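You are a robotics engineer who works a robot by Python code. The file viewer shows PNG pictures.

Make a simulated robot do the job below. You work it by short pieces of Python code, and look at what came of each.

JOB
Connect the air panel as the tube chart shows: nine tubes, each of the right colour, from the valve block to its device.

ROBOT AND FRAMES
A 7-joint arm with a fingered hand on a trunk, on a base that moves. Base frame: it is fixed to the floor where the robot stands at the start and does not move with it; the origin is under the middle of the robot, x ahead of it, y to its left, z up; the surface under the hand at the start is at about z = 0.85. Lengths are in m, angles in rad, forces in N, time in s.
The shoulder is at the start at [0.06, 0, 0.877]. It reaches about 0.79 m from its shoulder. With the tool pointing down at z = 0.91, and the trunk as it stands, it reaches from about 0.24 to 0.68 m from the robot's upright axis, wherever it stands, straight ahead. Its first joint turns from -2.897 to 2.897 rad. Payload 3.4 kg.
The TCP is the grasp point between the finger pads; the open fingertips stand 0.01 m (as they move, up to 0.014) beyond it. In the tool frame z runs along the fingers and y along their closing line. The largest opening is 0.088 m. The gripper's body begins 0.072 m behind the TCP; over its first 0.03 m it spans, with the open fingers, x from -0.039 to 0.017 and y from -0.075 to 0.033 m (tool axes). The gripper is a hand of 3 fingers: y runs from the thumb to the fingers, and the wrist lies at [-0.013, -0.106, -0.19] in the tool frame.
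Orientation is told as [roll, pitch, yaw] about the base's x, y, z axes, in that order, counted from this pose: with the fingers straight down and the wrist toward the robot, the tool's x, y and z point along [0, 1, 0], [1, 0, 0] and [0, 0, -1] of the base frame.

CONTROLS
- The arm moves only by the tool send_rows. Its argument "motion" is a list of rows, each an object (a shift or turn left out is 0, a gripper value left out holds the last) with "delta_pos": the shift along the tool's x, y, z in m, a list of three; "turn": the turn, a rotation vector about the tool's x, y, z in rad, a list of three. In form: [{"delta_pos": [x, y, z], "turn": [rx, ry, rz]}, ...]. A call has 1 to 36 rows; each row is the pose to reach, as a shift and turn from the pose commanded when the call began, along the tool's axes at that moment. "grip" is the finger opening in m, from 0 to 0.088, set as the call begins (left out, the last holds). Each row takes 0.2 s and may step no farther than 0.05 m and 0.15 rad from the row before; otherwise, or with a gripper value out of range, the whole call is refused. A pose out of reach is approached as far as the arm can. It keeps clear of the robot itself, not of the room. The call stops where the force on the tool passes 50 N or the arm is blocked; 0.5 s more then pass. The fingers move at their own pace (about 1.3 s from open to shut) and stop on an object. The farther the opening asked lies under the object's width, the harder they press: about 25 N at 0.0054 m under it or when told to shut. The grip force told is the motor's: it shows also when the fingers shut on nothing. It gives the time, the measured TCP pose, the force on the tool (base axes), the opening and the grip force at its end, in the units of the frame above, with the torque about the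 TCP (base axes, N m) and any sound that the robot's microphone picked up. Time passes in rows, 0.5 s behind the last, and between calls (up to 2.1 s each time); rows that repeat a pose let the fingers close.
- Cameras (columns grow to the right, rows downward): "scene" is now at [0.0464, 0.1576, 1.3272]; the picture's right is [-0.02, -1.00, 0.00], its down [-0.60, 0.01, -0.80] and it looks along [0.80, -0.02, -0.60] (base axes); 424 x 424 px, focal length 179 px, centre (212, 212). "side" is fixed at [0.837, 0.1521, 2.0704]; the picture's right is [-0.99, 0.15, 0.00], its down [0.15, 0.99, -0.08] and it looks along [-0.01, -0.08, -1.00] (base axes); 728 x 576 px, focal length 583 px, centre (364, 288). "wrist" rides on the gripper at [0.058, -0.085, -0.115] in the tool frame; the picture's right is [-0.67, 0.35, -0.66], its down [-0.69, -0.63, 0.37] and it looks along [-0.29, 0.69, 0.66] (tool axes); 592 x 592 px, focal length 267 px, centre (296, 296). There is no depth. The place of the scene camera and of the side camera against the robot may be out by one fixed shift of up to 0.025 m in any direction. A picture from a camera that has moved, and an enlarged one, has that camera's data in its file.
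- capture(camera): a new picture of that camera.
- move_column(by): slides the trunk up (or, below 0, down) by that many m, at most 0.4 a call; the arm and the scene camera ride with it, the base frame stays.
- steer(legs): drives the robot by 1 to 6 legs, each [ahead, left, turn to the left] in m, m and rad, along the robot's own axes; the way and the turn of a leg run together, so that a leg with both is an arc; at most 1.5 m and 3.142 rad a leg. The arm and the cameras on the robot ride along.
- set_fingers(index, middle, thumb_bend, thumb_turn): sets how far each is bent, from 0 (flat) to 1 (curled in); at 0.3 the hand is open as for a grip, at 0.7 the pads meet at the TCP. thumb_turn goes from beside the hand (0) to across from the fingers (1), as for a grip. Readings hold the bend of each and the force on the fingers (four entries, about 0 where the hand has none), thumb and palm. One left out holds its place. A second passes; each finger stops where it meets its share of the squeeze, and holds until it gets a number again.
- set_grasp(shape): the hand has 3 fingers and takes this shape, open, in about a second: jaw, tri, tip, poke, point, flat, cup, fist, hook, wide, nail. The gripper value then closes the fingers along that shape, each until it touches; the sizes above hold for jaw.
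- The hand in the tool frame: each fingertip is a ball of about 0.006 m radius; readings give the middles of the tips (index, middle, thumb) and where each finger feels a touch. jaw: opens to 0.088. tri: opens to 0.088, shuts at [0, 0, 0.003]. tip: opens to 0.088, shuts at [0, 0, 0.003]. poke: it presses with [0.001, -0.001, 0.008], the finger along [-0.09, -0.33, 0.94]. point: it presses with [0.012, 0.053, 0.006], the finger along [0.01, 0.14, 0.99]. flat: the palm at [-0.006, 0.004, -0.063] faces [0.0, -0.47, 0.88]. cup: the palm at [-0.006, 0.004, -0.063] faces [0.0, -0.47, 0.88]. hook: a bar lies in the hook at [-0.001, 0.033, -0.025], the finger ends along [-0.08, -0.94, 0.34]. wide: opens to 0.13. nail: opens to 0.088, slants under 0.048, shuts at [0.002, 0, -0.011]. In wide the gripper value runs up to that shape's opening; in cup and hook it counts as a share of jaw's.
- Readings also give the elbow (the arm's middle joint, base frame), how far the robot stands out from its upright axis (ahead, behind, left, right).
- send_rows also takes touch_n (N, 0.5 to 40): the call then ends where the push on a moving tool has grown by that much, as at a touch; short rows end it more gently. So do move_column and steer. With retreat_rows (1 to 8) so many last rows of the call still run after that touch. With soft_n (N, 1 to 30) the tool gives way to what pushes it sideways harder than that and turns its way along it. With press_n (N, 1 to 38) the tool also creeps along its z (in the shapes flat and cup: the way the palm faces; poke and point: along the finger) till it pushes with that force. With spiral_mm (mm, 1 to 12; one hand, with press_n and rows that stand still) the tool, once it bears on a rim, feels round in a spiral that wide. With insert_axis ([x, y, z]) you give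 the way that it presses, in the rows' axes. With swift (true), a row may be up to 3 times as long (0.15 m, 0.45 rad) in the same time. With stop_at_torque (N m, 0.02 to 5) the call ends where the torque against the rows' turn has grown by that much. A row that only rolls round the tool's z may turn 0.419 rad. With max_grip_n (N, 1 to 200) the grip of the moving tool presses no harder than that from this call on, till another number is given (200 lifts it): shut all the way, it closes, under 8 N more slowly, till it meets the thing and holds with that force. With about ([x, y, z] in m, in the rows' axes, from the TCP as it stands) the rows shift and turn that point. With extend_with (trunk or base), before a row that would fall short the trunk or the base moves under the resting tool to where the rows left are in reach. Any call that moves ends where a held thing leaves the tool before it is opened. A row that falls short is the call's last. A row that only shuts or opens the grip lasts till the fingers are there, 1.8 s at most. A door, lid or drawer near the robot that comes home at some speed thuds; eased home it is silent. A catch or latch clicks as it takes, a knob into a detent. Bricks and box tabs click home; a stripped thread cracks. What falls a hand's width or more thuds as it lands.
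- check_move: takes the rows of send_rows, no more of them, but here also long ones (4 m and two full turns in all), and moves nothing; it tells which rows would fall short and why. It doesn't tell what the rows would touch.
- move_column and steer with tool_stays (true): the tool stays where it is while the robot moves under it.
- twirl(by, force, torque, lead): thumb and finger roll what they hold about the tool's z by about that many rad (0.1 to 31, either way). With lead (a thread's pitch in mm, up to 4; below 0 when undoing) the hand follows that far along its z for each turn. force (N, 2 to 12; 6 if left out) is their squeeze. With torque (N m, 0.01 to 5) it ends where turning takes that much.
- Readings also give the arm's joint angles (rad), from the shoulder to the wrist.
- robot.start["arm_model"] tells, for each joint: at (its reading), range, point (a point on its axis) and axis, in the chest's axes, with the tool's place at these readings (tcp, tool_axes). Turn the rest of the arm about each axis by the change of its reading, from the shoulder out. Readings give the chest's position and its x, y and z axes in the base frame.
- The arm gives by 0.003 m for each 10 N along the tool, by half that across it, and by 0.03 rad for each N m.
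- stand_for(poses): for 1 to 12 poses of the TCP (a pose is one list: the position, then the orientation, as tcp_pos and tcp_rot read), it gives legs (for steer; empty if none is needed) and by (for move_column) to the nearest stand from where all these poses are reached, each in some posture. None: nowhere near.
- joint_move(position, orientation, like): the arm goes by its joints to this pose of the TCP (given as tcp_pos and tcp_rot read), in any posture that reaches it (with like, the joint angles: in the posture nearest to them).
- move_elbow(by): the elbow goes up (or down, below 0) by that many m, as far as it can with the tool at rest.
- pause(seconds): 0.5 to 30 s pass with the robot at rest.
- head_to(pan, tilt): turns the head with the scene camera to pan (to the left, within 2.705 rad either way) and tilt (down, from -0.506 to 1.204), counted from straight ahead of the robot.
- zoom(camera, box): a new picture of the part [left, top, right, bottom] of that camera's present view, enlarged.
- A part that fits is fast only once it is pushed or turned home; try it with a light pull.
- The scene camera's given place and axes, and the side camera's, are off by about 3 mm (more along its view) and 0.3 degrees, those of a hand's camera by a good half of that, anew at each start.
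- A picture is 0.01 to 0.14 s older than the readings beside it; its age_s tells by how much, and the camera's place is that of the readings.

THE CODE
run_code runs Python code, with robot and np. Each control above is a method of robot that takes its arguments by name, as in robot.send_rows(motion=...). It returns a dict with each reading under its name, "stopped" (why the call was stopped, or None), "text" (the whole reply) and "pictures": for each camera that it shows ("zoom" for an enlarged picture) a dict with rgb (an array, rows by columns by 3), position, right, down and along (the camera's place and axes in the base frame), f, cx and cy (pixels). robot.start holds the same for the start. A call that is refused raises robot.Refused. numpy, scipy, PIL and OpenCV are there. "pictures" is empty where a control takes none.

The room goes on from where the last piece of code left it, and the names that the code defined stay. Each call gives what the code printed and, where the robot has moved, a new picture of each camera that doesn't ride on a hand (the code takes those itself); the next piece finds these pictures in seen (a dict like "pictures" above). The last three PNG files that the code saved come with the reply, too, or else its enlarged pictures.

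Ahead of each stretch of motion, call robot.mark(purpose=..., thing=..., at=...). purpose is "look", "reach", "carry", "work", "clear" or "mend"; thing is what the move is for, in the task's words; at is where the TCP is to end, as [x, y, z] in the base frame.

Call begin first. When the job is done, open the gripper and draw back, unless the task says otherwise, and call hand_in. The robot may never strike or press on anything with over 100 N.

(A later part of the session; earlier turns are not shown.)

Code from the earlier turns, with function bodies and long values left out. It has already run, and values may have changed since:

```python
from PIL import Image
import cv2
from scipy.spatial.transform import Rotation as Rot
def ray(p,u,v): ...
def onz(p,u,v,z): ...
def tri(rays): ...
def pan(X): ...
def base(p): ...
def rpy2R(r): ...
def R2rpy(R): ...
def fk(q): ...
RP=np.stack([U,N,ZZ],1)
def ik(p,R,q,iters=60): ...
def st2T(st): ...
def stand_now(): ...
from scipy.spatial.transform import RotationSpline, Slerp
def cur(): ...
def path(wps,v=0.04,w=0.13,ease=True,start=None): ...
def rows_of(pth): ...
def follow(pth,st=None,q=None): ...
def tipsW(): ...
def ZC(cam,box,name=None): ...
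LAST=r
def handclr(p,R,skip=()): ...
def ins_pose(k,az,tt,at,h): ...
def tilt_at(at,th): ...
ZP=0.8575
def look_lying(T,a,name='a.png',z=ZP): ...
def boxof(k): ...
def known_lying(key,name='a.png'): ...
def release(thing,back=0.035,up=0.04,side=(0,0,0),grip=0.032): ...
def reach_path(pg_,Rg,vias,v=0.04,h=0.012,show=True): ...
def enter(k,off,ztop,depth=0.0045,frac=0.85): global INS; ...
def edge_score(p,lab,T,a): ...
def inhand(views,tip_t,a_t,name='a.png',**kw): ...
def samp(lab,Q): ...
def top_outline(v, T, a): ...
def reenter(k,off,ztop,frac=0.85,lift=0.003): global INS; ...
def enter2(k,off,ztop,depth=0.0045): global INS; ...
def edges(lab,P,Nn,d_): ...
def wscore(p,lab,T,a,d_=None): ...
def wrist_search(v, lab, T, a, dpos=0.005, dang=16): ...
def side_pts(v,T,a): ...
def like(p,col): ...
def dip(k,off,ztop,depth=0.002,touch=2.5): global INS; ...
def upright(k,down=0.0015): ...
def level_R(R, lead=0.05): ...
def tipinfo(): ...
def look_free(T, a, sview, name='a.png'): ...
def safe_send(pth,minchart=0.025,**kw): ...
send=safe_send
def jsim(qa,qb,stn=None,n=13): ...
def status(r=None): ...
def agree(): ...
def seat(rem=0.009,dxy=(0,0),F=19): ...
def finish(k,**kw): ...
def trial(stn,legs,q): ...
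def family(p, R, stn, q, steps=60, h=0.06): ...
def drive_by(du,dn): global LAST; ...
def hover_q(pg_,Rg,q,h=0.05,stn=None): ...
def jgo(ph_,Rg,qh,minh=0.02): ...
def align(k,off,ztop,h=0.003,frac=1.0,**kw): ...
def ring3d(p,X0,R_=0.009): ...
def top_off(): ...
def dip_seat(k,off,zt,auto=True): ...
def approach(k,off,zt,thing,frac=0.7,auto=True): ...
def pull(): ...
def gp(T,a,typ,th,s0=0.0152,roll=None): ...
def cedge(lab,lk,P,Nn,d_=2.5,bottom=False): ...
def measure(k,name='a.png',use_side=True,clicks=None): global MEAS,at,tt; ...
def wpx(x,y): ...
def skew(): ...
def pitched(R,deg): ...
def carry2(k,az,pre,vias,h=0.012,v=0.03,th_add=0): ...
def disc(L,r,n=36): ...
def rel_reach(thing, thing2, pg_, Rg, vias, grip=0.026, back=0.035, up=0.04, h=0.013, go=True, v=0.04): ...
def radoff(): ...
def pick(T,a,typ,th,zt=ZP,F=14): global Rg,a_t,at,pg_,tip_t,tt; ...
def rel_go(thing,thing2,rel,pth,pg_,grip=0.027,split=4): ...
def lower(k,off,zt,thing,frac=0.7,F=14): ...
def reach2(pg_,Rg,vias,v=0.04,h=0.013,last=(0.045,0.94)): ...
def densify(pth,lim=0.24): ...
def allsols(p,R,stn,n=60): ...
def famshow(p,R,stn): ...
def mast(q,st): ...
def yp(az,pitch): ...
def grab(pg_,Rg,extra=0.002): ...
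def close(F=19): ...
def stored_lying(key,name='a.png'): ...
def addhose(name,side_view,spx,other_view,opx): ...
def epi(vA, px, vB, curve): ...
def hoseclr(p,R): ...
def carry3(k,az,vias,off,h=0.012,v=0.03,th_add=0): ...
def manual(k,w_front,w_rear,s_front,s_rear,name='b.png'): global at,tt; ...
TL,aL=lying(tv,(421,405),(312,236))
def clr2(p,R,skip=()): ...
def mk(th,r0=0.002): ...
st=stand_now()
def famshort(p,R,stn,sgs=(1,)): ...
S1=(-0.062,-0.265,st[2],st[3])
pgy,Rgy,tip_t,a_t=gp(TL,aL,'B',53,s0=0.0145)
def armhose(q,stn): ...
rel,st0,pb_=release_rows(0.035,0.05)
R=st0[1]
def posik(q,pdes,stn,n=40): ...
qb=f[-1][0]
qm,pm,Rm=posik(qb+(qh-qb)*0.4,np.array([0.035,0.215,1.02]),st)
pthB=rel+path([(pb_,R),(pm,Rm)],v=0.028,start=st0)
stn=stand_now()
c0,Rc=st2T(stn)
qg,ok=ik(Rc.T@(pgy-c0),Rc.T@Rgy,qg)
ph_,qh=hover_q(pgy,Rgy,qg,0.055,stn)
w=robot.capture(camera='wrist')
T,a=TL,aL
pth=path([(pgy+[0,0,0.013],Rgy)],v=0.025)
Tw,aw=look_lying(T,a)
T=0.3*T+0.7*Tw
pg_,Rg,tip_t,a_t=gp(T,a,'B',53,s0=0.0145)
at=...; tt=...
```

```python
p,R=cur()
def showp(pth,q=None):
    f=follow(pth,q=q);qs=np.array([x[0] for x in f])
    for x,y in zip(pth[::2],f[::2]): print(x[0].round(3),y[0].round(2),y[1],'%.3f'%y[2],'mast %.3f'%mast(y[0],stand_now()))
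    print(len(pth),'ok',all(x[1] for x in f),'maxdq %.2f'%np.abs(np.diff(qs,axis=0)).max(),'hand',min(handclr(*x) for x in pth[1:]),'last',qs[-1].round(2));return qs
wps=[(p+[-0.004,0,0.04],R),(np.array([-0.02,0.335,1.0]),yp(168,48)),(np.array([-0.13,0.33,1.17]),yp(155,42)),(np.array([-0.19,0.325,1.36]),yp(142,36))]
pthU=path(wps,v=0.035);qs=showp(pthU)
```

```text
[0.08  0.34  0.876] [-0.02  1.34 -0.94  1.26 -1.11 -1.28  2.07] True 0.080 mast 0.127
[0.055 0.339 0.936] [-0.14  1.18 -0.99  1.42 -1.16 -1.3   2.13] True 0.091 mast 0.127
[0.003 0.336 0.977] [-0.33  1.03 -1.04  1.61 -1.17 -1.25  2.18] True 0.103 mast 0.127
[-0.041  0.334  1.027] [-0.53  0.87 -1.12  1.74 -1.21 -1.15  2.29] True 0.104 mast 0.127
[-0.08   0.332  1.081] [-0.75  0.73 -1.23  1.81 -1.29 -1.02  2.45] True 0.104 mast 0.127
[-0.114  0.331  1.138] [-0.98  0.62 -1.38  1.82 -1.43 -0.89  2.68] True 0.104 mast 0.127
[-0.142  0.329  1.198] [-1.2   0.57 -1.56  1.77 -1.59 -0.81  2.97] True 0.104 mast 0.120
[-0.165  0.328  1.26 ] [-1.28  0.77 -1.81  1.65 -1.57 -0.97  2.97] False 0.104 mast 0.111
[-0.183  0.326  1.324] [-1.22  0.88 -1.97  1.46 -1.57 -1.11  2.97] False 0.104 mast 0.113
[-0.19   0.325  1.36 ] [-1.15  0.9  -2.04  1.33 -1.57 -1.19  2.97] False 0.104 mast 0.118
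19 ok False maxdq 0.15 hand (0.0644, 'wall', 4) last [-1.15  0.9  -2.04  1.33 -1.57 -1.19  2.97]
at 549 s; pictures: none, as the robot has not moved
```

```python
au=tilt_at(at,58)
p2,R2=ins_pose('P',-55,tt,au,0.012);p1,R1=ins_pose('P',-55,tt,au,-0.016)
res_=[]
for azt in (150,135,120):
  for pit in (5,15,25,35):
    Rt_=yp(azt,pit);sl=Slerp([0,1],Rot.from_matrix([R,Rt_]))
    wps=[(p+[-0.004,0,0.04],R),(np.array([-0.02,0.335,1.0]),sl(0.25).as_matrix()),(np.array([-0.13,0.33,1.17]),sl(0.65).as_matrix()),(np.array([-0.19,0.325,1.35]),Rt_)]
    pu=path(wps,v=0.035);f=follow(pu);qs=np.array([x[0] for x in f])
    s2=Slerp([0,1],Rot.from_matrix([Rt_,R2]))
    w2=[(np.array(x[:3]),s2(x[3]).as_matrix()) for x in [(-0.205,0.325,1.285,0.04),(-0.195,0.305,1.23,0.14),(-0.135,0.19,1.13,0.47),(-0.045,0.045,1.04,0.87)]]+[(p2+[0,0,0.03],R2),(p2,R2)]
    pd=path(w2,v=0.032,start=pu[-1]);g=follow(pd,q=qs[-1]);q2=np.array([x[0] for x in g])
    print(azt,pit,'up ok',all(x[1] for x in f),qs[-1].round(2),'dq %.2f'%np.abs(np.diff(qs,axis=0)).max(),'| down ok',all(x[1] for x in g),len(pd),q2[-1].round(2),'dq %.2f'%np.abs(np.diff(q2,axis=0)).max(),'mast %.3f chart %.3f'%(min(mast(q,stn) for q in q2),min(x[2] for x in g)),'minJ6 %.2f'%np.abs(q2[:,5]).min())
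```

```text
150 5 up ok True [-1.29 -0.04 -1.21  1.78 -1.26 -0.33  2.69] dq 0.13 | down ok False 24 [ 1.39 -1.44  1.76  2.3  -2.43 -1.2   2.97] dq 2.03 mast 0.042 chart 0.104 minJ6 0.20
150 15 up ok False [-1.56  0.29 -1.72  1.67 -1.57 -0.59  2.97] dq 0.15 | down ok False 23 [-1.78  2.03 -1.46  2.27 -2.15 -1.5   2.97] dq 0.21 mast 0.040 chart 0.104 minJ6 0.48
150 25 up ok False [-1.34  0.61 -1.81  1.53 -1.57 -0.91  2.97] dq 0.14 | down ok False 22 [-1.78  2.03 -1.46  2.27 -2.15 -1.5   2.97] dq 0.15 mast 0.040 chart 0.104 minJ6 0.84
150 35 up ok False [-1.17  0.78 -1.9   1.36 -1.57 -1.15  2.97] dq 0.14 | down ok False 21 [-1.78  2.03 -1.46  2.27 -2.15 -1.5   2.97] dq 0.15 mast 0.040 chart 0.104 minJ6 1.10
135 5 up ok True [-0.88 -0.09 -0.62  1.84  0.75 -0.18  0.73] dq 0.52 | down ok True 24 [-0.91  0.61 -0.51  2.26  2.53 -1.18 -1.7 ] dq 0.60 mast 0.126 chart 0.104 minJ6 0.19
135 15 up ok False [-1.67  0.57 -1.91  1.74 -1.57 -0.46  2.97] dq 0.31 | down ok False 23 [-1.78  2.03 -1.46  2.27 -2.15 -1.5   2.97] dq 0.21 mast 0.040 chart 0.104 minJ6 0.34
135 25 up ok False [-1.39  0.89 -2.02  1.58 -1.57 -0.89  2.97] dq 0.19 | down ok False 22 [-1.78  2.03 -1.46  2.27 -2.15 -1.5   2.97] dq 0.16 mast 0.040 chart 0.104 minJ6 0.84
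135 35 up ok False [-1.19  1.01 -2.12  1.39 -1.57 -1.16  2.97] dq 0.18 | down ok False 21 [-1.78  2.03 -1.46  2.27 -2.15 -1.5   2.97] dq 0.15 mast 0.040 chart 0.104 minJ6 1.12
120 5 up ok True [-1.82  0.6  -1.84  1.8  -0.03  0.03  2.12] dq 0.23 | down ok True 24 [-1.27  0.81 -0.88  2.26 -0.31  1.06  1.17] dq 0.19 mast 0.043 chart 0.104 minJ6 0.01
120 15 up ok True [-1.92  0.33 -1.78  1.69 -0.65  0.3   2.41] dq 0.21 | down ok True 23 [-2.71 -0.78 -2.29  2.26 -1.17  1.74  1.89] dq 0.16 mast 0.070 chart 0.064 minJ6 0.27
120 25 up ok False [-1.25  1.21 -2.24  1.53 -1.57 -1.04  2.97] dq 0.31 | down ok False 22 [-1.78  2.03 -1.46  2.27 -2.15 -1.5   2.97] dq 0.15 mast 0.040 chart 0.104 minJ6 1.02
120 35 up ok False [-1.08  1.21 -2.33  1.32 -1.57 -1.28  2.97] dq 0.23 | down ok False 21 [-1.78  2.03 -1.46  2.27 -2.15 -1.5   2.97] dq 0.16 mast 0.040 chart 0.104 minJ6 1.27
at 549 s; pictures: none, as the robot has not moved
```

```python
for azt,pit in ((135,35),(125,30),(125,45)):
    print(azt,pit);famshort(np.array([-0.19,0.325,1.35]),yp(azt,pit),stn,(1,))
print('low-mid')
for azt,pit in ((140,45),(130,50)):
    print(azt,pit);famshort(np.array([-0.10,0.33,1.03]),yp(azt,pit),stn,(1,-1))
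```

```text
135 35
   [-1.27  0.09 -1.08  1.41 -0.16  0.62  1.44] mast 0.127 chart 0.105 [-0.09 -0.16  1.38]
   [-0.79  0.05 -0.56  1.41 -0.28  0.62  1.51] mast 0.127 chart 0.105 [-0.08 -0.16  1.38]
   [-0.3   0.04 -0.04  1.41 -0.33  0.63  1.55] mast 0.127 chart 0.105 [-0.07 -0.16  1.38]
   [ 0.19  0.05  0.48  1.41 -0.39  0.64  1.58] mast 0.127 chart 0.105 [-0.07 -0.16  1.38]
   [ 0.68  0.08  1.01  1.41 -0.48  0.65  1.63] mast 0.127 chart 0.105 [-0.06 -0.15  1.38]
125 30
   [-1.4   0.06 -1.09  1.47 -0.63  0.63  1.99] mast 0.127 chart 0.105 [-0.08 -0.17  1.38]
   [-0.91  0.03 -0.57  1.47 -0.69  0.64  2.02] mast 0.127 chart 0.105 [-0.08 -0.17  1.38]
   [-0.41  0.03 -0.06  1.47 -0.72  0.65  2.04] mast 0.127 chart 0.105 [-0.07 -0.16  1.38]
   [ 0.09  0.03  0.46  1.48 -0.75  0.66  2.06] mast 0.127 chart 0.105 [-0.07 -0.16  1.38]
   [ 0.59  0.05  0.98  1.47 -0.8   0.68  2.08] mast 0.127 chart 0.105 [-0.07 -0.16  1.38]
125 45
   [-1.16  0.31 -1.08  1.15 -0.11  0.94  1.49] mast 0.125 chart 0.105 [-0.13 -0.14  1.36]
   [-0.81  0.21 -0.55  1.15 -0.39  0.97  1.63] mast 0.127 chart 0.105 [-0.11 -0.13  1.37]
   [-0.38  0.19 -0.    1.15 -0.56  1.    1.71] mast 0.127 chart 0.105 [-0.09 -0.13  1.37]
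   [ 0.06  0.21  0.54  1.15 -0.73  1.04  1.78] mast 0.127 chart 0.105 [-0.07 -0.12  1.37]
   [ 0.42  0.31  1.08  1.15 -0.97  1.13  1.86] mast 0.127 chart 0.105 [-0.05 -0.1   1.36]
low-mid
140 45
   [-0.93  0.62 -1.08  2.03  2.19  0.47 -0.82] mast 0.127 chart 0.105 [-0.17 -0.08  1.32]
   [-0.72  0.46 -0.81  2.03  2.3   0.35 -1.07] mast 0.127 chart 0.105 [-0.13 -0.08  1.34]
   [-0.49  0.39 -0.54  2.03  2.45  0.27 -1.32] mast 0.127 chart 0.105 [-0.1  -0.08  1.35]
   [-0.25  0.35 -0.28  2.03  2.64  0.23 -1.59] mast 0.127 chart 0.105 [-0.08 -0.08  1.35]
   [-0.93  0.62 -1.08  2.03 -0.95 -0.47  2.32] mast 0.127 chart 0.105 [-0.17 -0.08  1.32]
   [-0.43  0.37 -0.47  2.03 -0.65 -0.26  1.75] mast 0.127 chart 0.105 [-0.1  -0.08  1.35]
   [ 0.06  0.34  0.07  2.03 -0.16 -0.2   1.13] mast 0.127 chart 0.105 [-0.05 -0.08  1.35]
   [ 0.49  0.39  0.55  2.03  0.39 -0.21  0.46] mast 0.127 chart 0.092 [-0.02 -0.08  1.35]
   [ 0.9   0.58  1.04  2.03  0.86 -0.36 -0.22] mast 0.127 chart 0.061 [ 0.05 -0.08  1.33]
130 50
   [-0.73  0.41 -0.7   2.   -2.83  0.06 -2.15] mast 0.127 chart 0.105 [-0.13 -0.09  1.35]
   [-0.7   0.4  -0.67  2.   -2.64  0.06 -2.36] mast 0.127 chart 0.105 [-0.12 -0.09  1.35]
   [-0.66  0.39 -0.62  2.   -2.44  0.07 -2.57] mast 0.127 chart 0.105 [-0.12 -0.09  1.35]
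   [-0.59  0.38 -0.55  2.   -2.25  0.09 -2.78] mast 0.127 chart 0.105 [-0.11 -0.09  1.35]
   [-0.49  0.36 -0.42  2.   -2.09  0.12 -2.97] mast 0.127 chart 0.105 [-0.1  -0.09  1.35]
   [-0.95  0.53 -0.97  1.99 -1.05 -0.12  2.46] mast 0.127 chart 0.105 [-0.16 -0.09  1.33]
   [-0.79  0.43 -0.77  1.99 -0.14 -0.06  1.46] mast 0.127 chart 0.105 [-0.14 -0.09  1.35]
   [-0.63  0.39 -0.59  1.99  0.79 -0.08  0.48] mast 0.127 chart 0.105 [-0.12 -0.09  1.35]
   [ 0.05  0.33  0.17  2.    1.25 -0.26 -0.16] mast 0.127 chart 0.105 [-0.06 -0.09  1.35]
at 549 s; pictures: none, as the robot has not moved
```

```python
c0,Rc=st2T(stn);qs0=np.array(LAST['joint angles']);ptop=np.array([-0.19,0.325,1.36]);Rtop=yp(130,36)
qtop,ok=ik(Rc.T@(ptop-c0),Rc.T@Rtop,np.array([-0.75,0.08,-0.55,1.35,-0.55,0.75,1.75]));print(qtop.round(2),ok)
pos=path([(p+[-0.004,0,0.04],R),(np.array([-0.03,0.335,0.985]),R),(np.array([-0.14,0.33,1.15]),R),(ptop,R)],v=0.032)
L_=np.r_[0,np.cumsum(np.linalg.norm(np.diff([p]+[x[0] for x in pos],axis=0),axis=1))][1:];S_=L_/L_[-1]
pthU=[];q=qs0.copy();qprev=qs0.copy();gprev=0
for s,x in zip(S_,pos):
    g=np.interp(s,[0,0.07,0.55,1],[0,0,0.6,1]);qq=qs0+(qtop-qs0)*g
    q,pp,RR=posik(qq,x[0],stn)
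    if s<0.075: RR=R
    pthU.append((x[0],RR));aa=RR@at;print('%.2f'%s,x[0].round(3),q.round(2),'plug az %.0f el %.0f'%(np.degrees(np.arctan2(aa[1],aa[0])),np.degrees(np.arcsin(aa[2]))),'y z %.2f'%RR[2,1])
f=follow(pthU);print(np.array([x[0] for x in f]).round(2))
```

```text
[-0.77  0.08 -0.5   1.33 -0.41  0.73  1.66] True
0.03 [0.08  0.34  0.875] [-0.02  1.33 -0.92  1.28 -1.09 -1.26  2.06] plug az 171 el -3 y z -0.02
0.08 [0.075 0.34  0.905] [-0.07  1.23 -0.91  1.4  -1.09 -1.25  2.05] plug az 166 el -1 y z 0.02
0.13 [0.056 0.339 0.928] [-0.17  1.08 -0.88  1.61 -1.05 -1.12  2.03] plug az 159 el 1 y z 0.05
0.18 [0.031 0.338 0.945] [-0.26  0.95 -0.85  1.76 -1.   -1.    2.  ] plug az 154 el 2 y z 0.06
0.23 [0.004 0.337 0.96 ] [-0.35  0.83 -0.82  1.86 -0.96 -0.87  1.98] plug az 150 el 2 y z 0.06
0.28 [-0.021  0.335  0.977] [-0.43  0.72 -0.79  1.94 -0.91 -0.74  1.95] plug az 147 el 2 y z 0.07
0.33 [-0.042  0.334  0.998] [-0.49  0.61 -0.77  1.99 -0.87 -0.61  1.93] plug az 145 el 3 y z 0.07
0.38 [-0.062  0.334  1.021] [-0.55  0.5  -0.75  2.02 -0.83 -0.49  1.9 ] plug az 142 el 4 y z 0.07
0.43 [-0.081  0.333  1.045] [-0.6   0.4  -0.73  2.03 -0.78 -0.36  1.88] plug az 140 el 5 y z 0.07
0.48 [-0.098  0.332  1.07 ] [-0.64  0.32 -0.7   2.03 -0.74 -0.23  1.85] plug az 139 el 5 y z 0.06
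0.54 [-0.114  0.331  1.096] [-0.68  0.24 -0.67  2.01 -0.69 -0.11  1.83] plug az 137 el 6 y z 0.05
0.59 [-0.128  0.331  1.123] [-0.7   0.18 -0.64  1.98 -0.66 -0.    1.81] plug az 136 el 7 y z 0.04
0.64 [-0.14   0.33   1.151] [-0.72  0.13 -0.61  1.94 -0.63  0.09  1.79] plug az 135 el 8 y z 0.04
0.69 [-0.15   0.329  1.179] [-0.73  0.08 -0.59  1.89 -0.6   0.18  1.77] plug az 134 el 9 y z 0.03
0.74 [-0.16   0.328  1.208] [-0.74  0.05 -0.56  1.83 -0.57  0.27  1.75] plug az 134 el 10 y z 0.02
0.79 [-0.169  0.328  1.237] [-0.75  0.04 -0.54  1.75 -0.54  0.36  1.74] plug az 133 el 11 y z 0.02
0.84 [-0.176  0.327  1.267] [-0.76  0.03 -0.52  1.67 -0.5   0.45  1.72] plug az 132 el 11 y z 0.01
0.89 [-0.182  0.326  1.297] [-0.76  0.04 -0.5   1.57 -0.47  0.54  1.7 ] plug az 131 el 12 y z 0.01
0.94 [-0.187  0.326  1.327] [-0.77  0.05 -0.5   1.47 -0.44  0.63  1.68] plug az 130 el 13 y z 0.00
0.98 [-0.189  0.325  1.349] [-0.77  0.07 -0.5   1.38 -0.42  0.7   1.67] plug az 129 el 13 y z 0.00
1.00 [-0.19   0.325  1.36 ] [-0.77  0.08 -0.5   1.33 -0.41  0.73  1.66] plug az 128 el 14 y z 0.00
[[-0.02  1.35 -0.94  1.25 -1.11 -1.28  2.07]
 [-0.08  1.25 -0.94  1.41 -1.07 -1.26  2.06]
 [-0.21  1.13 -0.95  1.61 -1.   -1.17  2.06]
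 [-0.35  1.03 -0.97  1.76 -0.94 -1.07  2.07]
 [-0.47  0.95 -0.99  1.86 -0.9  -0.97  2.08]
 [-0.59  0.87 -1.02  1.94 -0.87 -0.87  2.1 ]
 [-0.71  0.79 -1.06  1.99 -0.86 -0.76  2.13]
 [-0.82  0.7  -1.1   2.02 -0.88 -0.65  2.17]
 [-0.92  0.61 -1.13  2.03 -0.92 -0.53  2.22]
 [-1.01  0.51 -1.15  2.03 -0.99 -0.39  2.29]
 [-1.06  0.39 -1.12  2.01 -1.14 -0.24  2.41]
 [-0.96  0.23 -0.93  1.98 -1.49 -0.07  2.69]
 [-1.4   0.59 -1.54  1.94 -1.58 -0.39  2.97]
 [-1.43  0.79 -1.71  1.89 -1.57 -0.59  2.97]
 [-1.42  0.92 -1.83  1.83 -1.57 -0.74  2.97]
 [-1.38  1.01 -1.92  1.76 -1.57 -0.87  2.97]
 [-1.33  1.07 -2.01  1.67 -1.57 -0.98  2.97]
 [-1.27  1.09 -2.08  1.57 -1.57 -1.08  2.97]
 [-1.2   1.09 -2.15  1.45 -1.57 -1.16  2.97]
 [-1.15  1.08 -2.19  1.36 -1.57 -1.21  2.97]
 [-1.12  1.07 -2.2   1.31 -1.57 -1.24  2.97]]
at 549 s; pictures: none, as the robot has not moved
```

```python
for n0 in (3,5,7):
    f=follow(pthU[:n0]);qa=f[-1][0];print(n0,pthU[n0-1][0].round(3),qa.round(2))
    for s in np.linspace(0,1,9):
        qq=qa+(qtop-qa)*s;t,Rt,_,_=fk(qq);aa=Rc@Rt@at;print('   ',(Rc@t+c0).round(3),handclr(Rc@t+c0,Rc@Rt),'plug az %.0f el %.0f'%(np.degrees(np.arctan2(aa[1],aa[0])),np.degrees(np.arcsin(aa[2]))))
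s2=Slerp([0,1],Rot.from_matrix([Rtop,R2]))
w2=[(np.array(x[:3]),s2(x[3]).as_matrix()) for x in [(-0.205,0.325,1.285,0.04),(-0.195,0.305,1.23,0.14),(-0.135,0.19,1.13,0.47),(-0.045,0.045,1.04,0.87)]]+[(p2+[0,0,0.03],R2),(p2,R2)]
pd=path(w2,v=0.032,start=(ptop,Rtop));showp(pd,qtop)
```

```text
3 [0.056 0.339 0.928] [-0.21  1.13 -0.95  1.61 -1.   -1.17  2.06]
    [0.056 0.339 0.929] (0.0651, 'plugPB', 189) plug az 159 el 1
    [0.031 0.394 0.985] (0.019, 'wall', 3) plug az 155 el 0
    [0.003 0.433 1.049] (-0.0171, 'wall', 3) plug az 149 el 2
    [-0.028  0.454  1.115] (-0.0354, 'wall', 3) plug az 144 el 5
    [-0.059  0.458  1.178] (-0.0369, 'wall', 3) plug az 139 el 9
    [-0.091  0.446  1.235] (-0.023, 'wall', 3) plug az 134 el 12
    [-0.124  0.419  1.284] (0.0044, 'wall', 3) plug az 130 el 14
    [-0.158  0.379  1.325] (0.0443, 'wall', 3) plug az 128 el 15
    [-0.19   0.325  1.36 ] (0.0963, 'wall', 3) plug az 128 el 14
5 [0.004 0.337 0.96 ] [-0.47  0.95 -0.99  1.86 -0.9  -0.97  2.08]
    [0.004 0.336 0.96 ] (0.0732, 'plugPA', 335) plug az 150 el 2
    [-0.018  0.378  1.004] (0.0372, 'wall', 3) plug az 147 el 3
    [-0.041  0.408  1.055] (0.0091, 'wall', 3) plug az 143 el 5
    [-0.066  0.426  1.109] (-0.0066, 'wall', 3) plug az 140 el 7
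    [-0.092  0.43   1.165] (-0.0095, 'wall', 3) plug az 136 el 10
    [-0.117  0.422  1.218] (-0.0002, 'wall', 3) plug az 132 el 12
    [-0.143  0.402  1.269] (0.0209, 'wall', 3) plug az 130 el 13
    [-0.167  0.369  1.316] (0.0532, 'wall', 3) plug az 128 el 14
    [-0.19   0.325  1.36 ] (0.0963, 'wall', 3) plug az 128 el 14
7 [-0.042  0.334  0.998] [-0.71  0.79 -1.06  1.99 -0.86 -0.76  2.13]
    [-0.042  0.334  0.999] (0.0806, 'wall', 3) plug az 145 el 3
    [-0.06   0.366  1.035] (0.0506, 'wall', 3) plug az 142 el 4
    [-0.079  0.389  1.076] (0.0287, 'wall', 3) plug az 139 el 6
    [-0.098  0.404  1.122] (0.0159, 'wall', 3) plug az 136 el 8
    [-0.118  0.408  1.17 ] (0.0127, 'wall', 3) plug az 133 el 10
    [-0.137  0.403  1.219] (0.0192, 'wall', 3) plug az 131 el 12
    [-0.155  0.387  1.267] (0.0354, 'wall', 3) plug az 129 el 13
    [-0.173  0.361  1.315] (0.0611, 'wall', 3) plug az 128 el 13
    [-0.19   0.325  1.36 ] (0.0963, 'wall', 3) plug az 128 el 14
[-0.195  0.325  1.346] [-0.79  0.08 -0.49  1.37 -0.44  0.71  1.7 ] True 0.104 mast 0.127
[-0.205  0.325  1.285] [-0.82  0.09 -0.49  1.52 -0.55  0.65  1.81] True 0.104 mast 0.127
[-0.195  0.305  1.229] [-0.83  0.1  -0.48  1.6  -0.56  0.74  1.75] True 0.104 mast 0.127
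[-0.176  0.267  1.187] [-0.84  0.08 -0.47  1.67 -0.57  0.91  1.65] True 0.104 mast 0.127
[-0.153  0.222  1.153] [-0.86  0.04 -0.46  1.76 -0.61  1.07  1.59] True 0.104 mast 0.127
[-0.127  0.176  1.121] [-0.87  0.03 -0.45  1.86 -0.63  1.22  1.53] True 0.104 mast 0.127
[-0.1    0.128  1.095] [-0.88  0.03 -0.44  1.96 -0.66  1.34  1.47] True 0.104 mast 0.127
[-0.071  0.081  1.069] [-0.89  0.04 -0.44  2.09 -0.69  1.44  1.43] True 0.104 mast 0.127
[-0.042  0.042  1.036] [-0.88  0.15 -0.45  2.2  -0.7   1.46  1.4 ] True 0.104 mast 0.127
[-0.012  0.012  0.992] [-0.85  0.29 -0.45  2.3  -0.71  1.35  1.43] True 0.104 mast 0.127
[-0.004  0.004  0.941] [-0.82  0.54 -0.42  2.27 -0.67  1.24  1.47] True 0.104 mast 0.127
22 ok True maxdq 0.15 hand (0.0138, 'plug1A', 3) last [-0.81  0.58 -0.41  2.26 -0.66  1.21  1.49]
at 549 s; pictures: none, as the robot has not moved
```

```python
def design(q_s,q_e,pos,gfun,R_first=None):
    p0=cur()[0];L_=np.r_[0,np.cumsum(np.linalg.norm(np.diff([p0]+[x[0] for x in pos],axis=0),axis=1))][1:];S_=L_/L_[-1];q=q_s.copy();out=[];Q=[]
    for s,x in zip(S_,pos):
        g=gfun(s);qq=q.copy();qq[4:]=q_s[4:]+(q_e[4:]-q_s[4:])*g
        for it in range(3):
            qd,pp,RR=posik(qq,x[0],stn)
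            qf,ok=ik(Rc.T@(x[0]-c0),Rc.T@RR,q)
            qq[:4]=qf[:4]
        if g<=0 and R_first is not None: RR=R_first;qf,ok=ik(Rc.T@(x[0]-c0),Rc.T@RR,q)
        q=qf;out.append((x[0],RR));Q.append(q)
    return out,np.array(Q)
pthU,Q_=design(qs0,qtop,pos,lambda s:np.interp(s,[0,0.05,0.55,1],[0,0,0.62,1]),R)
for x,q in zip(pthU,Q_):
    aa=x[1]@at;print(x[0].round(3),q.round(2),'plug az %.0f el %.0f'%(np.degrees(np.arctan2(aa[1],aa[0])),np.degrees(np.arcsin(aa[2]))),'y z %.2f'%x[1][2,1])
fam=family(p,R,stn,qs0)
for q in fam[::3]:
    if abs(q[2]-qs0[2])<0.4:
        f=follow(pthU,q=q);print(q[2].round(2),all(x[1] for x in f),f[-1][0].round(2),'dq %.2f'%np.abs(np.diff([x[0] for x in f],axis=0)).max())
```

```text
[0.08  0.34  0.875] [-0.02  1.35 -0.93  1.25 -1.11 -1.28  2.07] plug az 171 el -3 y z -0.02
[0.075 0.34  0.905] [-0.14  1.23 -0.97  1.46 -1.07 -1.2   2.05] plug az 165 el -4 y z 0.03
[0.056 0.339 0.928] [-0.3   1.11 -1.01  1.65 -1.02 -1.08  2.02] plug az 159 el -7 y z 0.07
[0.031 0.338 0.945] [-0.47  1.03 -1.06  1.78 -0.98 -0.95  2.  ] plug az 155 el -10 y z 0.11
[0.004 0.337 0.96 ] [-0.63  0.97 -1.1   1.88 -0.94 -0.83  1.97] plug az 153 el -13 y z 0.16
[-0.021  0.335  0.977] [-0.78  0.92 -1.16  1.94 -0.9  -0.7   1.95] plug az 150 el -15 y z 0.21
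[-0.042  0.334  0.998] [-0.94  0.89 -1.22  1.99 -0.86 -0.58  1.93] plug az 147 el -17 y z 0.27
[-0.062  0.334  1.021] [-1.09  0.87 -1.29  2.02 -0.82 -0.45  1.91] plug az 144 el -19 y z 0.33
[-0.081  0.333  1.045] [-1.23  0.87 -1.36  2.03 -0.79 -0.33  1.9 ] plug az 140 el -21 y z 0.40
[-0.098  0.332  1.07 ] [-1.34  0.89 -1.42  2.02 -0.77 -0.2   1.91] plug az 137 el -22 y z 0.47
[-0.114  0.331  1.096] [-1.44  0.89 -1.47  2.   -0.77 -0.07  1.92] plug az 133 el -22 y z 0.52
[-0.128  0.331  1.123] [-1.5   0.85 -1.49  1.96 -0.77  0.04  1.92] plug az 130 el -20 y z 0.56
[-0.14   0.33   1.151] [-1.54  0.75 -1.5   1.93 -0.77  0.13  1.92] plug az 129 el -16 y z 0.55
[-0.15   0.329  1.179] [-1.58  0.6  -1.49  1.88 -0.75  0.23  1.9 ] plug az 129 el -10 y z 0.48
[-0.16   0.328  1.208] [-1.6   0.41 -1.47  1.82 -0.7   0.31  1.86] plug az 130 el -3 y z 0.36
[-0.169  0.328  1.237] [-1.58  0.22 -1.4   1.74 -0.63  0.39  1.8 ] plug az 131 el 4 y z 0.21
[-0.176  0.327  1.267] [-1.53  0.12 -1.31  1.66 -0.52  0.47  1.73] plug az 131 el 8 y z 0.10
[-0.182  0.326  1.297] [-1.52  0.13 -1.29  1.57 -0.47  0.55  1.7 ] plug az 130 el 9 y z 0.09
[-0.187  0.326  1.327] [-1.49  0.16 -1.27  1.46 -0.44  0.63  1.68] plug az 128 el 9 y z 0.12
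[-0.189  0.325  1.349] [-1.46  0.2  -1.26  1.37 -0.42  0.7   1.67] plug az 127 el 10 y z 0.14
[-0.19   0.325  1.36 ] [-1.45  0.22 -1.25  1.33 -0.41  0.73  1.66] plug az 126 el 10 y z 0.16
-1.3 False [-1.09  1.2  -2.33  1.31 -1.57 -1.24  2.97] dq 0.21
-1.2 False [-1.09  1.2  -2.33  1.31 -1.57 -1.24  2.97] dq 0.26
-1.1 True [-1.34  0.18 -1.09  1.33 -0.52  0.75  1.72] dq 0.26
-0.99 True [-1.4   0.2  -1.18  1.33 -0.46  0.74  1.69] dq 0.21
-0.88 True [-1.46  0.24 -1.29  1.33 -0.38  0.73  1.64] dq 0.21
-0.77 True [-1.52  0.3  -1.41  1.33 -0.24  0.71  1.57] dq 0.21
-0.66 True [-1.54  0.38 -1.52  1.33 -0.06  0.7   1.46] dq 0.21
-0.54 True [-1.54  0.47 -1.62  1.33  0.13  0.7   1.35] dq 0.25
at 549 s; pictures: none, as the robot has not moved
```

```python
ptop=np.array([-0.19,0.315,1.36]);Rtop=yp(130,36)
qtop,ok=ik(Rc.T@(ptop-c0),Rc.T@Rtop,np.array([-0.85,0.1,-0.6,1.35,-0.5,0.75,1.7]));print(qtop.round(2),ok)
Rmid=yp(143,47);sl=Slerp([0,1],Rot.from_matrix([R,Rmid]))
pthU=path([(p+[-0.003,0,0.04],sl(0.08).as_matrix()),(np.array([0.01,0.328,0.97]),sl(0.55).as_matrix()),(np.array([-0.075,0.305,1.035]),Rmid)],v=0.03)
qs=showp(pthU);qa=qs[-1]
print([armhose(q,stn)[0] for q in qs])
for s in np.linspace(0,1,9):
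    qq=qa+(qtop-qa)*s;t,Rt,_,_=fk(qq);aa=Rc@Rt@at;print('   ',(Rc@t+c0).round(3),handclr(Rc@t+c0,Rc@Rt),'mast %.3f'%mast(qq,stn),'plug az %.0f el %.0f'%(np.degrees(np.arctan2(aa[1],aa[0])),np.degrees(np.arcsin(aa[2]))))
```

```text
[-0.87  0.04 -0.57  1.38 -0.45  0.73  1.69] True
[0.08  0.34  0.874] [-0.02  1.34 -0.93  1.27 -1.1  -1.27  2.07] True 0.080 mast 0.127
[0.062 0.338 0.928] [-0.17  1.17 -0.99  1.5  -1.11 -1.23  2.13] True 0.094 mast 0.127
[0.017 0.329 0.964] [-0.41  0.99 -1.04  1.77 -1.08 -1.09  2.18] True 0.104 mast 0.127
[-0.027  0.319  1.001] [-0.68  0.82 -1.13  1.96 -1.07 -0.9   2.26] True 0.104 mast 0.127
[-0.067  0.308  1.03 ] [-0.95  0.67 -1.24  2.09 -1.07 -0.68  2.35] True 0.104 mast 0.127
10 ok True maxdq 0.15 hand (0.0585, 'plugPB', 13) last [-1.01  0.65 -1.26  2.11 -1.07 -0.63  2.37]
[0.02, 0.035, 0.05, 0.059, 0.064, 0.073, 0.091, 0.115, 0.136, 0.146]
    [-0.075  0.305  1.035] (0.1106, 'wall', 3) mast 0.126 plug az 141 el 3
    [-0.089  0.336  1.067] (0.0807, 'wall', 3) mast 0.126 plug az 140 el 4
    [-0.104  0.36   1.103] (0.0584, 'wall', 3) mast 0.127 plug az 138 el 6
    [-0.118  0.375  1.144] (0.0444, 'wall', 3) mast 0.127 plug az 135 el 8
    [-0.132  0.382  1.187] (0.0392, 'wall', 3) mast 0.127 plug az 132 el 10
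    [-0.146  0.379  1.23 ] (0.0427, 'wall', 3) mast 0.127 plug az 130 el 12
    [-0.161  0.367  1.274] (0.0551, 'wall', 3) mast 0.127 plug az 128 el 13
    [-0.175  0.346  1.317] (0.0762, 'wall', 3) mast 0.127 plug az 128 el 14
    [-0.19   0.315  1.36 ] (0.1063, 'wall', 3) mast 0.127 plug az 128 el 14
at 549 s; pictures: none, as the robot has not moved
```

```python
robot.mark(purpose='carry',thing='yellow tube to valve P',at=list(base(p2)))
send(pthU,grip=0.0,max_grip_n=16)
d,s=skew()
if d>0.0212 and abs(s)<0.0035:
    jgo(ptop,Rtop,qtop,0.03);skew()
    v=ZC('wrist',[225,305,325,405]);tt,at=inhand([v],tt,at);radoff()
```

```text
t 551.8 | tcp [-0.077   0.3034  1.0354] F [-0.3  0.8 -0.7] w 0.0104 gf 7.5 q [-1.03  0.69 -1.3   2.1  -1.06 -0.65  2.4 ] chest 1.119 clr 0.105
tip distance 0.0225 radial skew -0.0002 axial 0.0002 gf 7.5 touch [[-0.0004, 0.007, 0.0025], None, [-0.0005, -0.007, 0.0031]]
  chart [0.105 0.105 0.105 0.105 0.105 0.105 0.105] hand 0.038 tcp box [-0.19   0.305  1.035] [-0.078  0.383  1.36 ]
Traceback (most recent call last):
  File "code266", line 5, in <module>
    jgo(ptop,Rtop,qtop,0.03);skew()
    ~~~^^^^^^^^^^^^^^^^^^^^^
  File "code93", line 11, in jgo
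    r=jm(ph_,Rg,qh);sync();status(r)
  File "code20", line 4, in jm
    r=robot.joint_move(position=[float(x) for x in base(p)],orientation=[float(x) for x in R2rpy(RP@R)],like=[float(x) for x in like]);LAST=r;return r
Refused: it found no way there; nothing moved
at 552 s; pictures: scene, side
```

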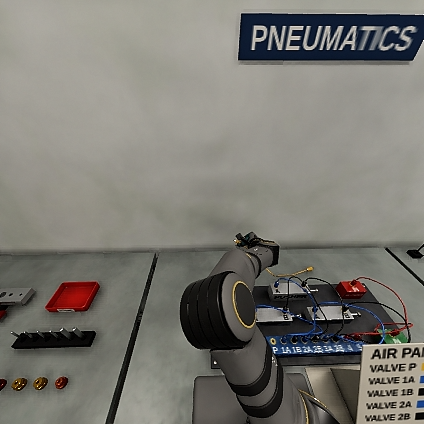

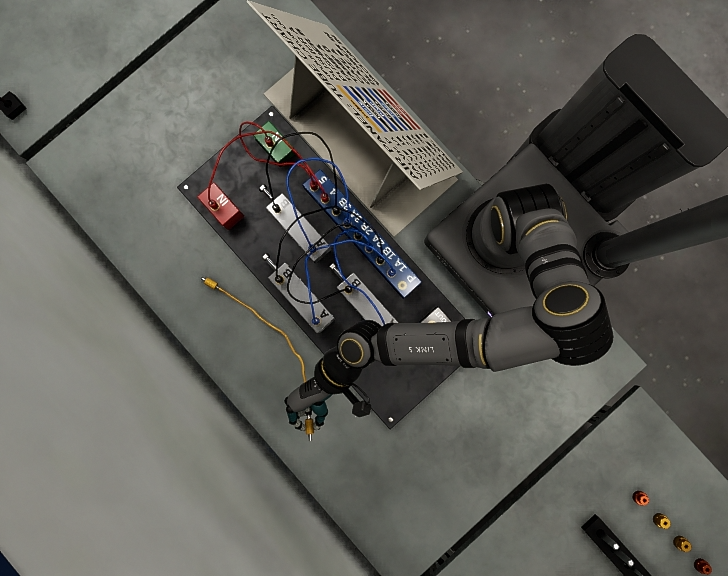

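```python
p,R=cur();qa=np.array(LAST['joint angles'])
r=robot.check_move(motion=rows_of([(ptop,Rtop)]));print(r['text'])
print(R2rpy(RP@Rtop), np.abs(rpy2R(R2rpy(RP@Rtop))-RP@Rtop).max())
for pt,Rt_ in [(np.array([-0.19,0.325,1.35]),yp(125,45)),(np.array([-0.16,0.315,1.22]),yp(125,48)),(np.array([-0.16,0.315,1.22]),yp(130,42))]:
    print(pt);famshort(pt,Rt_,stn,(1,))
```

```text
every row is in reach
fingertips at the last pose, as now bent (base frame): [[0.926, 0.389, 1.358], [0.9, 0.348, 1.383], [0.904, 0.395, 1.359]]
[ 0.9425  0.     -0.2922] 2.220446049250313e-16
[-0.19   0.325  1.35 ]
   [-1.16  0.3  -1.06  1.15 -0.12  0.94  1.5 ] mast 0.125 chart 0.105 [-0.13 -0.14  1.36]
   [-0.8   0.21 -0.53  1.15 -0.39  0.97  1.63] mast 0.127 chart 0.105 [-0.11 -0.13  1.37]
   [-0.36  0.19  0.01  1.15 -0.57  1.    1.71] mast 0.127 chart 0.105 [-0.09 -0.13  1.37]
   [ 0.07  0.21  0.55  1.15 -0.73  1.05  1.78] mast 0.127 chart 0.105 [-0.07 -0.12  1.37]
   [ 0.43  0.31  1.1   1.15 -0.98  1.14  1.87] mast 0.127 chart 0.105 [-0.05 -0.1   1.36]
[-0.16   0.315  1.22 ]
   [-1.3   0.13 -1.07  1.69 -0.54  0.61  1.82] mast 0.127 chart 0.105 [-0.1  -0.16  1.38]
   [-0.83  0.08 -0.55  1.69 -0.67  0.64  1.91] mast 0.127 chart 0.105 [-0.08 -0.16  1.38]
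   [-0.34  0.07 -0.03  1.69 -0.74  0.66  1.94] mast 0.127 chart 0.105 [-0.08 -0.15  1.38]
   [ 0.16  0.07  0.49  1.69 -0.79  0.68  1.98] mast 0.127 chart 0.105 [-0.07 -0.15  1.38]
   [ 0.63  0.12  1.01  1.69 -0.89  0.72  2.03] mast 0.127 chart 0.105 [-0.05 -0.15  1.38]
[-0.16   0.315  1.22 ]
   [-1.32  0.02 -1.08  1.8  -0.68  0.44  1.9 ] mast 0.127 chart 0.105 [-0.07 -0.17  1.38]
   [-0.77  0.01 -0.52  1.8  -0.71  0.45  1.92] mast 0.127 chart 0.105 [-0.07 -0.17  1.38]
   [-0.22  0.01  0.03  1.8  -0.72  0.45  1.93] mast 0.127 chart 0.105 [-0.07 -0.17  1.38]
   [ 0.33  0.01  0.59  1.8  -0.73  0.45  1.94] mast 0.127 chart 0.105 [-0.07 -0.17  1.38]
at 552 s; pictures: scene, side
```

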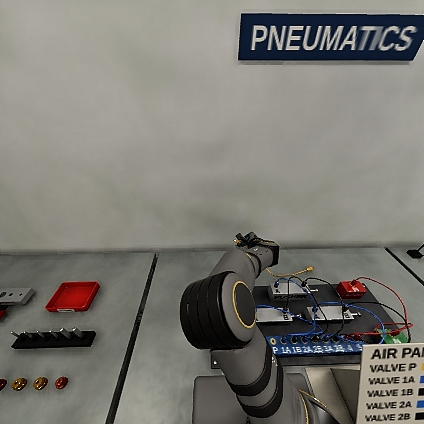

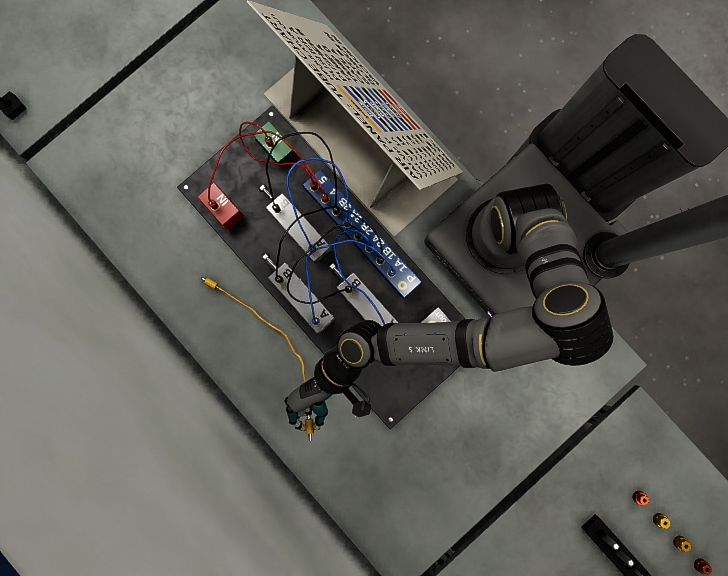

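```python
done=None
for pt,Rt_,g0 in [(np.array([-0.195,0.31,1.35]),yp(125,45),[-0.95,0.2,-0.7,1.2,-0.35,0.97,1.6]),
                  (np.array([-0.19,0.29,1.35]),yp(127,46),[-1.1,0.25,-0.9,1.2,-0.25,0.97,1.55]),
                  (np.array([-0.16,0.315,1.22]),yp(125,48),[-1.2,0.12,-0.95,1.69,-0.57,0.61,1.85]),
                  (np.array([-0.14,0.31,1.15]),yp(124,50),[-1.2,0.2,-1.0,1.9,-0.7,0.4,1.95])]:
    qh,ok=ik(Rc.T@(pt-c0),Rc.T@Rt_,np.array(g0));print(pt,qh.round(2),ok)
    try:
        jgo(pt,Rt_,qh,0.03);done=pt;break
    except Exception as e: print('  ',e)
skew()
v=ZC('wrist',[225,305,325,405]);tt,at=inhand([v],tt,at);radoff()
```

```text
[-0.195  0.31   1.35 ] [-0.99  0.17 -0.71  1.21 -0.41  0.97  1.66] True
  chart [0.105 0.105 0.105 0.105 0.105 0.105 0.105] hand 0.031 tcp box [-0.195  0.305  1.035] [-0.078  0.392  1.35 ]
t 557.0 | tcp [-0.1944  0.3093  1.3529] F [-0.2 -0.6  0.1] w 0.0132 gf 6.8 q [-0.92  0.18 -0.63  1.18 -0.41  0.98  1.65] chest 1.120 clr 0.106
tip distance 0.0225 radial skew 0.0011 axial 0.0007 gf 6.8 touch [[0.0011, 0.0068, 0.0025], None, [-0.0002, -0.007, 0.0024]]
score 12.3 tip_t [0.021  0.0015 0.0129] a_t [0.861  0.057  0.5054] theta 59.6 tip(panel) [-0.207   0.3299  1.3585] axis [-0.5073  0.8246  0.2501]
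radial offset -0.0009 tips z [1.3512 1.3525]
at 558 s; pictures: scene, side, a.png
```

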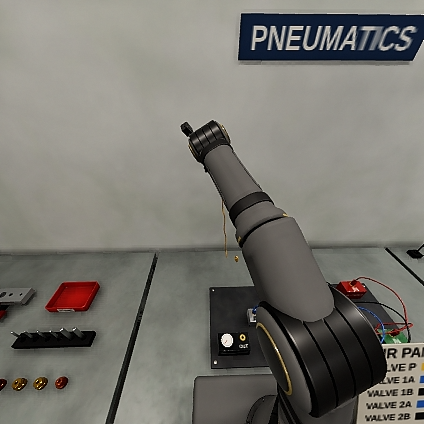

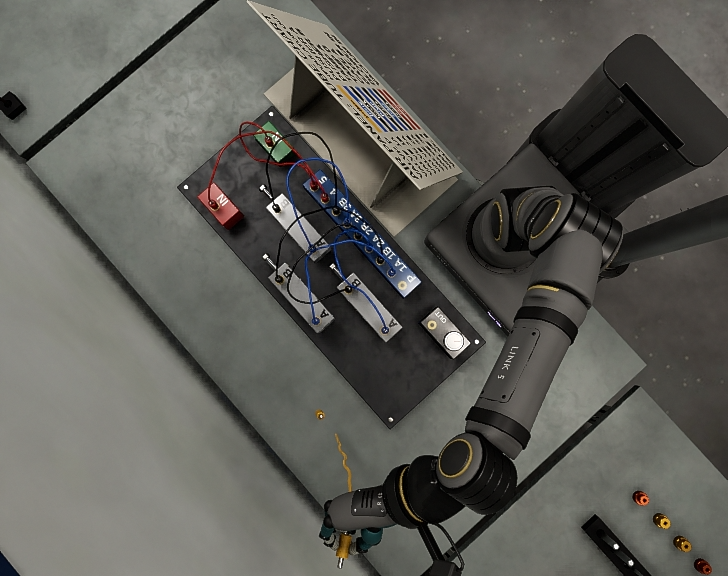

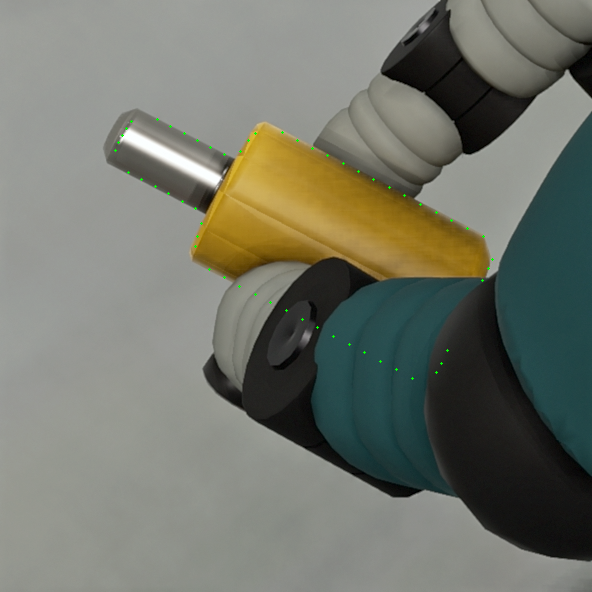

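```python
def yplug(v):
    im=v['rgb'].astype(float);m=((im[...,0]-im[...,2]>55)&(im[...,0]>im[...,1]*1.08)).astype(np.uint8)
    m=cv2.morphologyEx(m,cv2.MORPH_OPEN,np.ones((13,13),np.uint8));n,lab,stt,cen=cv2.connectedComponentsWithStats(m)
    return [(tuple(cen[i].round(0)),stt[i,4]) for i in range(1,n)]
for i in range(5):
    va=ZC('side',[270,360,410,500]);vb=ZC('scene',[185,215,265,295])
    A,B=yplug(va),yplug(vb)
    try: print(i,A,B,pan(tri([ray(va,*A[0][0]),ray(vb,*B[0][0])])[0]))
    except Exception as e: print(i,A,B,e)
Image.fromarray(va['rgb']).save('a.png');Image.fromarray(vb['rgb']).save('b.png')
```

```text
0 [((np.float64(336.0), np.float64(295.0)), np.int32(479))] [((np.float64(91.0), np.float64(274.0)), np.int32(376))] [-0.1824  0.309   0.8632]
1 [((np.float64(515.0), np.float64(309.0)), np.int32(480))] [((np.float64(259.0), np.float64(256.0)), np.int32(315))] [-0.1396  0.2113  1.0429]
2 [((np.float64(371.0), np.float64(324.0)), np.int32(352))] [((np.float64(95.0), np.float64(286.0)), np.int32(355))] [-0.193   0.3085  0.8461]
3 [((np.float64(481.0), np.float64(285.0)), np.int32(461))] [((np.float64(253.0), np.float64(251.0)), np.int32(299))] [-0.1329  0.2216  1.0274]
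4 [((np.float64(384.0), np.float64(333.0)), np.int32(290))] [((np.float64(104.0), np.float64(288.0)), np.int32(357))] [-0.1928  0.3065  0.8463]
at 563 s; pictures: a.png, b.png
```

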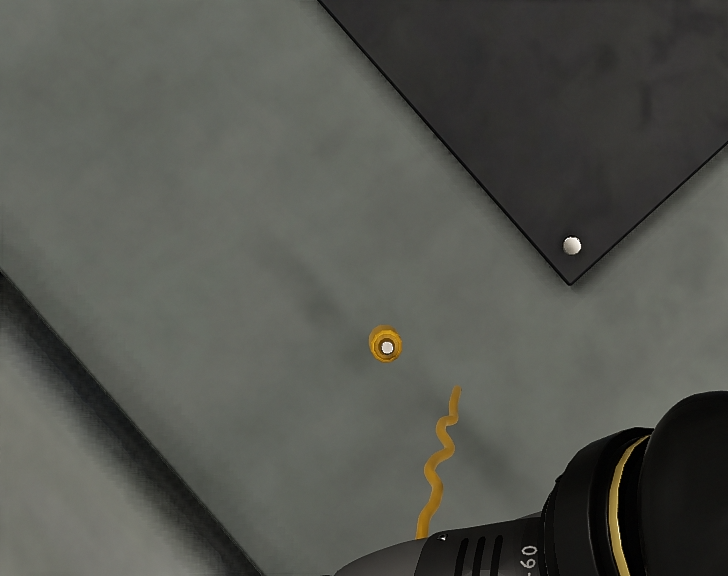

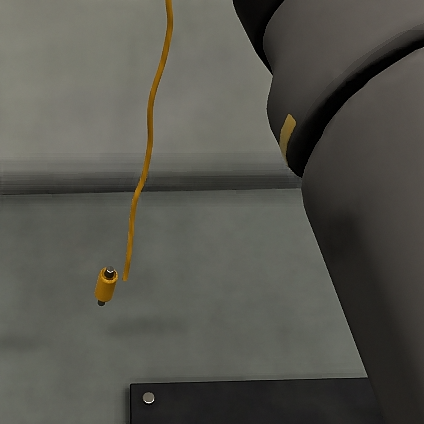

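```python
hist=[]
for i in range(24):
    va=ZC('side',[270,360,410,500]);A=yplug(va)
    if A: hist.append(pan(onz(va,*A[0][0],0.93)))
print(np.round(hist,3).tolist())
vb=ZC('scene',[185,215,265,295])
Image.fromarray(va['rgb']).save('a.png');Image.fromarray(vb['rgb']).save('b.png')
```

```text
[[-0.205, 0.255, 0.93], [-0.15, 0.249, 0.93], [-0.12, 0.284, 0.93], [-0.165, 0.285, 0.93], [-0.2, 0.254, 0.93], [-0.156, 0.248, 0.93], [-0.128, 0.28, 0.93], [-0.165, 0.283, 0.93], [-0.196, 0.253, 0.93], [-0.149, 0.254, 0.93], [-0.133, 0.281, 0.93], [-0.173, 0.279, 0.93], [-0.193, 0.255, 0.93], [-0.149, 0.257, 0.93], [-0.138, 0.281, 0.93], [-0.179, 0.274, 0.93], [-0.19, 0.256, 0.93], [-0.186, 0.258, 0.93], [-0.182, 0.262, 0.93], [-0.178, 0.26, 0.93], [-0.176, 0.261, 0.93], [-0.174, 0.262, 0.93], [-0.172, 0.263, 0.93], [-0.17, 0.264, 0.93]]
at 573 s; pictures: a.png, b.png
```

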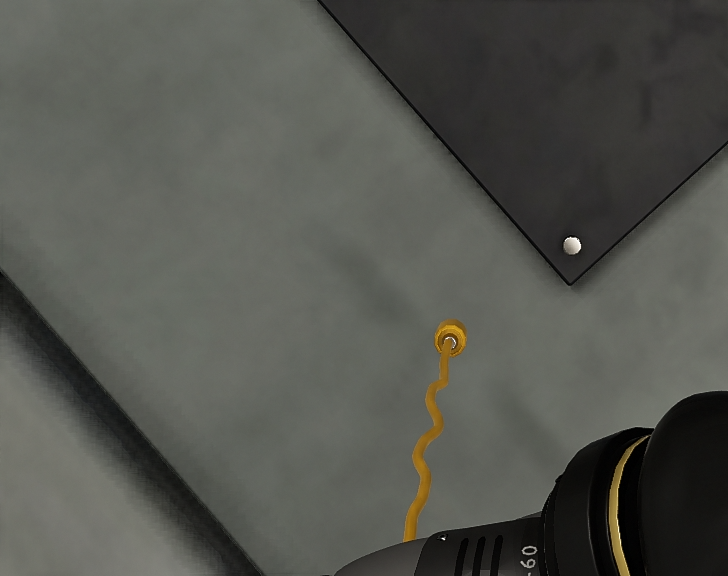

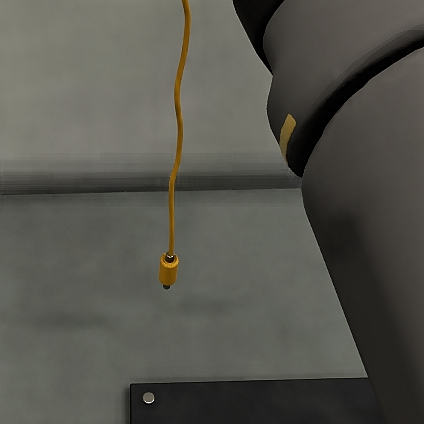

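```python
va=ZC('side',[270,360,410,500]);vb=ZC('scene',[185,215,265,295])
A,B=yplug(va),yplug(vb);X_=pan(tri([ray(va,*A[0][0]),ray(vb,*B[0][0])])[0]);print(X_)
v=ZC('wrist',[225,305,325,405]);tt,at=inhand([v],tt,at);radoff();skew()
p,R=cur()
au=tilt_at(at,np.degrees(np.arctan2(at[0],at[2]))-2)
p2,R2=ins_pose('P',-55,tt,au,0.012);p1,R1=ins_pose('P',-55,tt,au,-0.0135);print(clr2(p1,R1),clr2(p2,R2))
s2=Slerp([0,1],Rot.from_matrix([R,R2]))
w2=[(np.array(x[:3]),s2(x[3]).as_matrix()) for x in [(-0.192,0.342,1.30,0.02),(-0.186,0.335,1.245,0.09),(-0.14,0.215,1.135,0.42),(-0.045,0.05,1.04,0.86)]]+[(p2+[0,0,0.03],R2),(p2,R2)]
pd=path(w2,v=0.028);showp(pd);print(min(hoseclr(*x) for x in pd))
```

```text
[-0.1656  0.2679  0.9313]
score 12.4 tip_t [0.024  0.0011 0.0112] a_t [0.9355 0.0384 0.3513] theta 69.4 tip(panel) [-0.2078  0.3304  1.3618] axis [-0.4903  0.7681  0.4119]
radial offset 0.0004 tips z [1.3512 1.3525]
tip distance 0.0225 radial skew 0.0008 axial 0.0011 gf 6.8 touch [[0.0011, 0.0068, 0.0025], None, [-0.0002, -0.007, 0.0024]]
((0.022, 'dial', 14), (0.0082, 'plugTA', 9), (0.015, 9, 11)) ((0.0234, 'dial', 14), (0.0112, 'plug1A', 3), (0.008, 8, 0))
[-0.194  0.319  1.344] [-0.9   0.19 -0.63  1.2  -0.4   0.95  1.64] True 0.106 mast 0.127
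[-0.192  0.342  1.296] [-0.86  0.27 -0.64  1.25 -0.35  0.86  1.63] True 0.106 mast 0.127
[-0.186  0.334  1.243] [-0.86  0.29 -0.63  1.34 -0.37  0.88  1.61] True 0.106 mast 0.127
[-0.173  0.305  1.2  ] [-0.88  0.3  -0.62  1.4  -0.4   1.01  1.53] True 0.106 mast 0.127
[-0.159  0.264  1.168] [-0.93  0.25 -0.62  1.51 -0.46  1.11  1.49] True 0.106 mast 0.127
[-0.142  0.22   1.139] [-0.97  0.21 -0.62  1.63 -0.52  1.22  1.46] True 0.106 mast 0.127
[-0.122  0.178  1.113] [-0.99  0.21 -0.61  1.73 -0.56  1.33  1.41] True 0.106 mast 0.127
[-0.098  0.134  1.091] [-1.01  0.2  -0.61  1.84 -0.6   1.42  1.36] True 0.106 mast 0.127
[-0.073  0.091  1.07 ] [-1.01  0.21 -0.61  1.97 -0.63  1.48  1.32] True 0.106 mast 0.127
[-0.047  0.052  1.042] [-1.    0.29 -0.6   2.09 -0.65  1.5   1.28] True 0.106 mast 0.126
[-0.02   0.02   1.007] [-0.98  0.39 -0.59  2.21 -0.65  1.42  1.29] True 0.106 mast 0.125
[-0.002  0.001  0.961] [-0.93  0.62 -0.54  2.22 -0.61  1.32  1.3 ] True 0.106 mast 0.125
[-0.002  0.001  0.931] [-0.9   0.74 -0.5   2.18 -0.58  1.25  1.33] True 0.106 mast 0.126
25 ok True maxdq 0.14 hand (0.0112, 'plug1A', 3) last [-0.9   0.74 -0.5   2.18 -0.58  1.25  1.33]
(0.008, 8, 0)
at 574 s; pictures: a.png
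```

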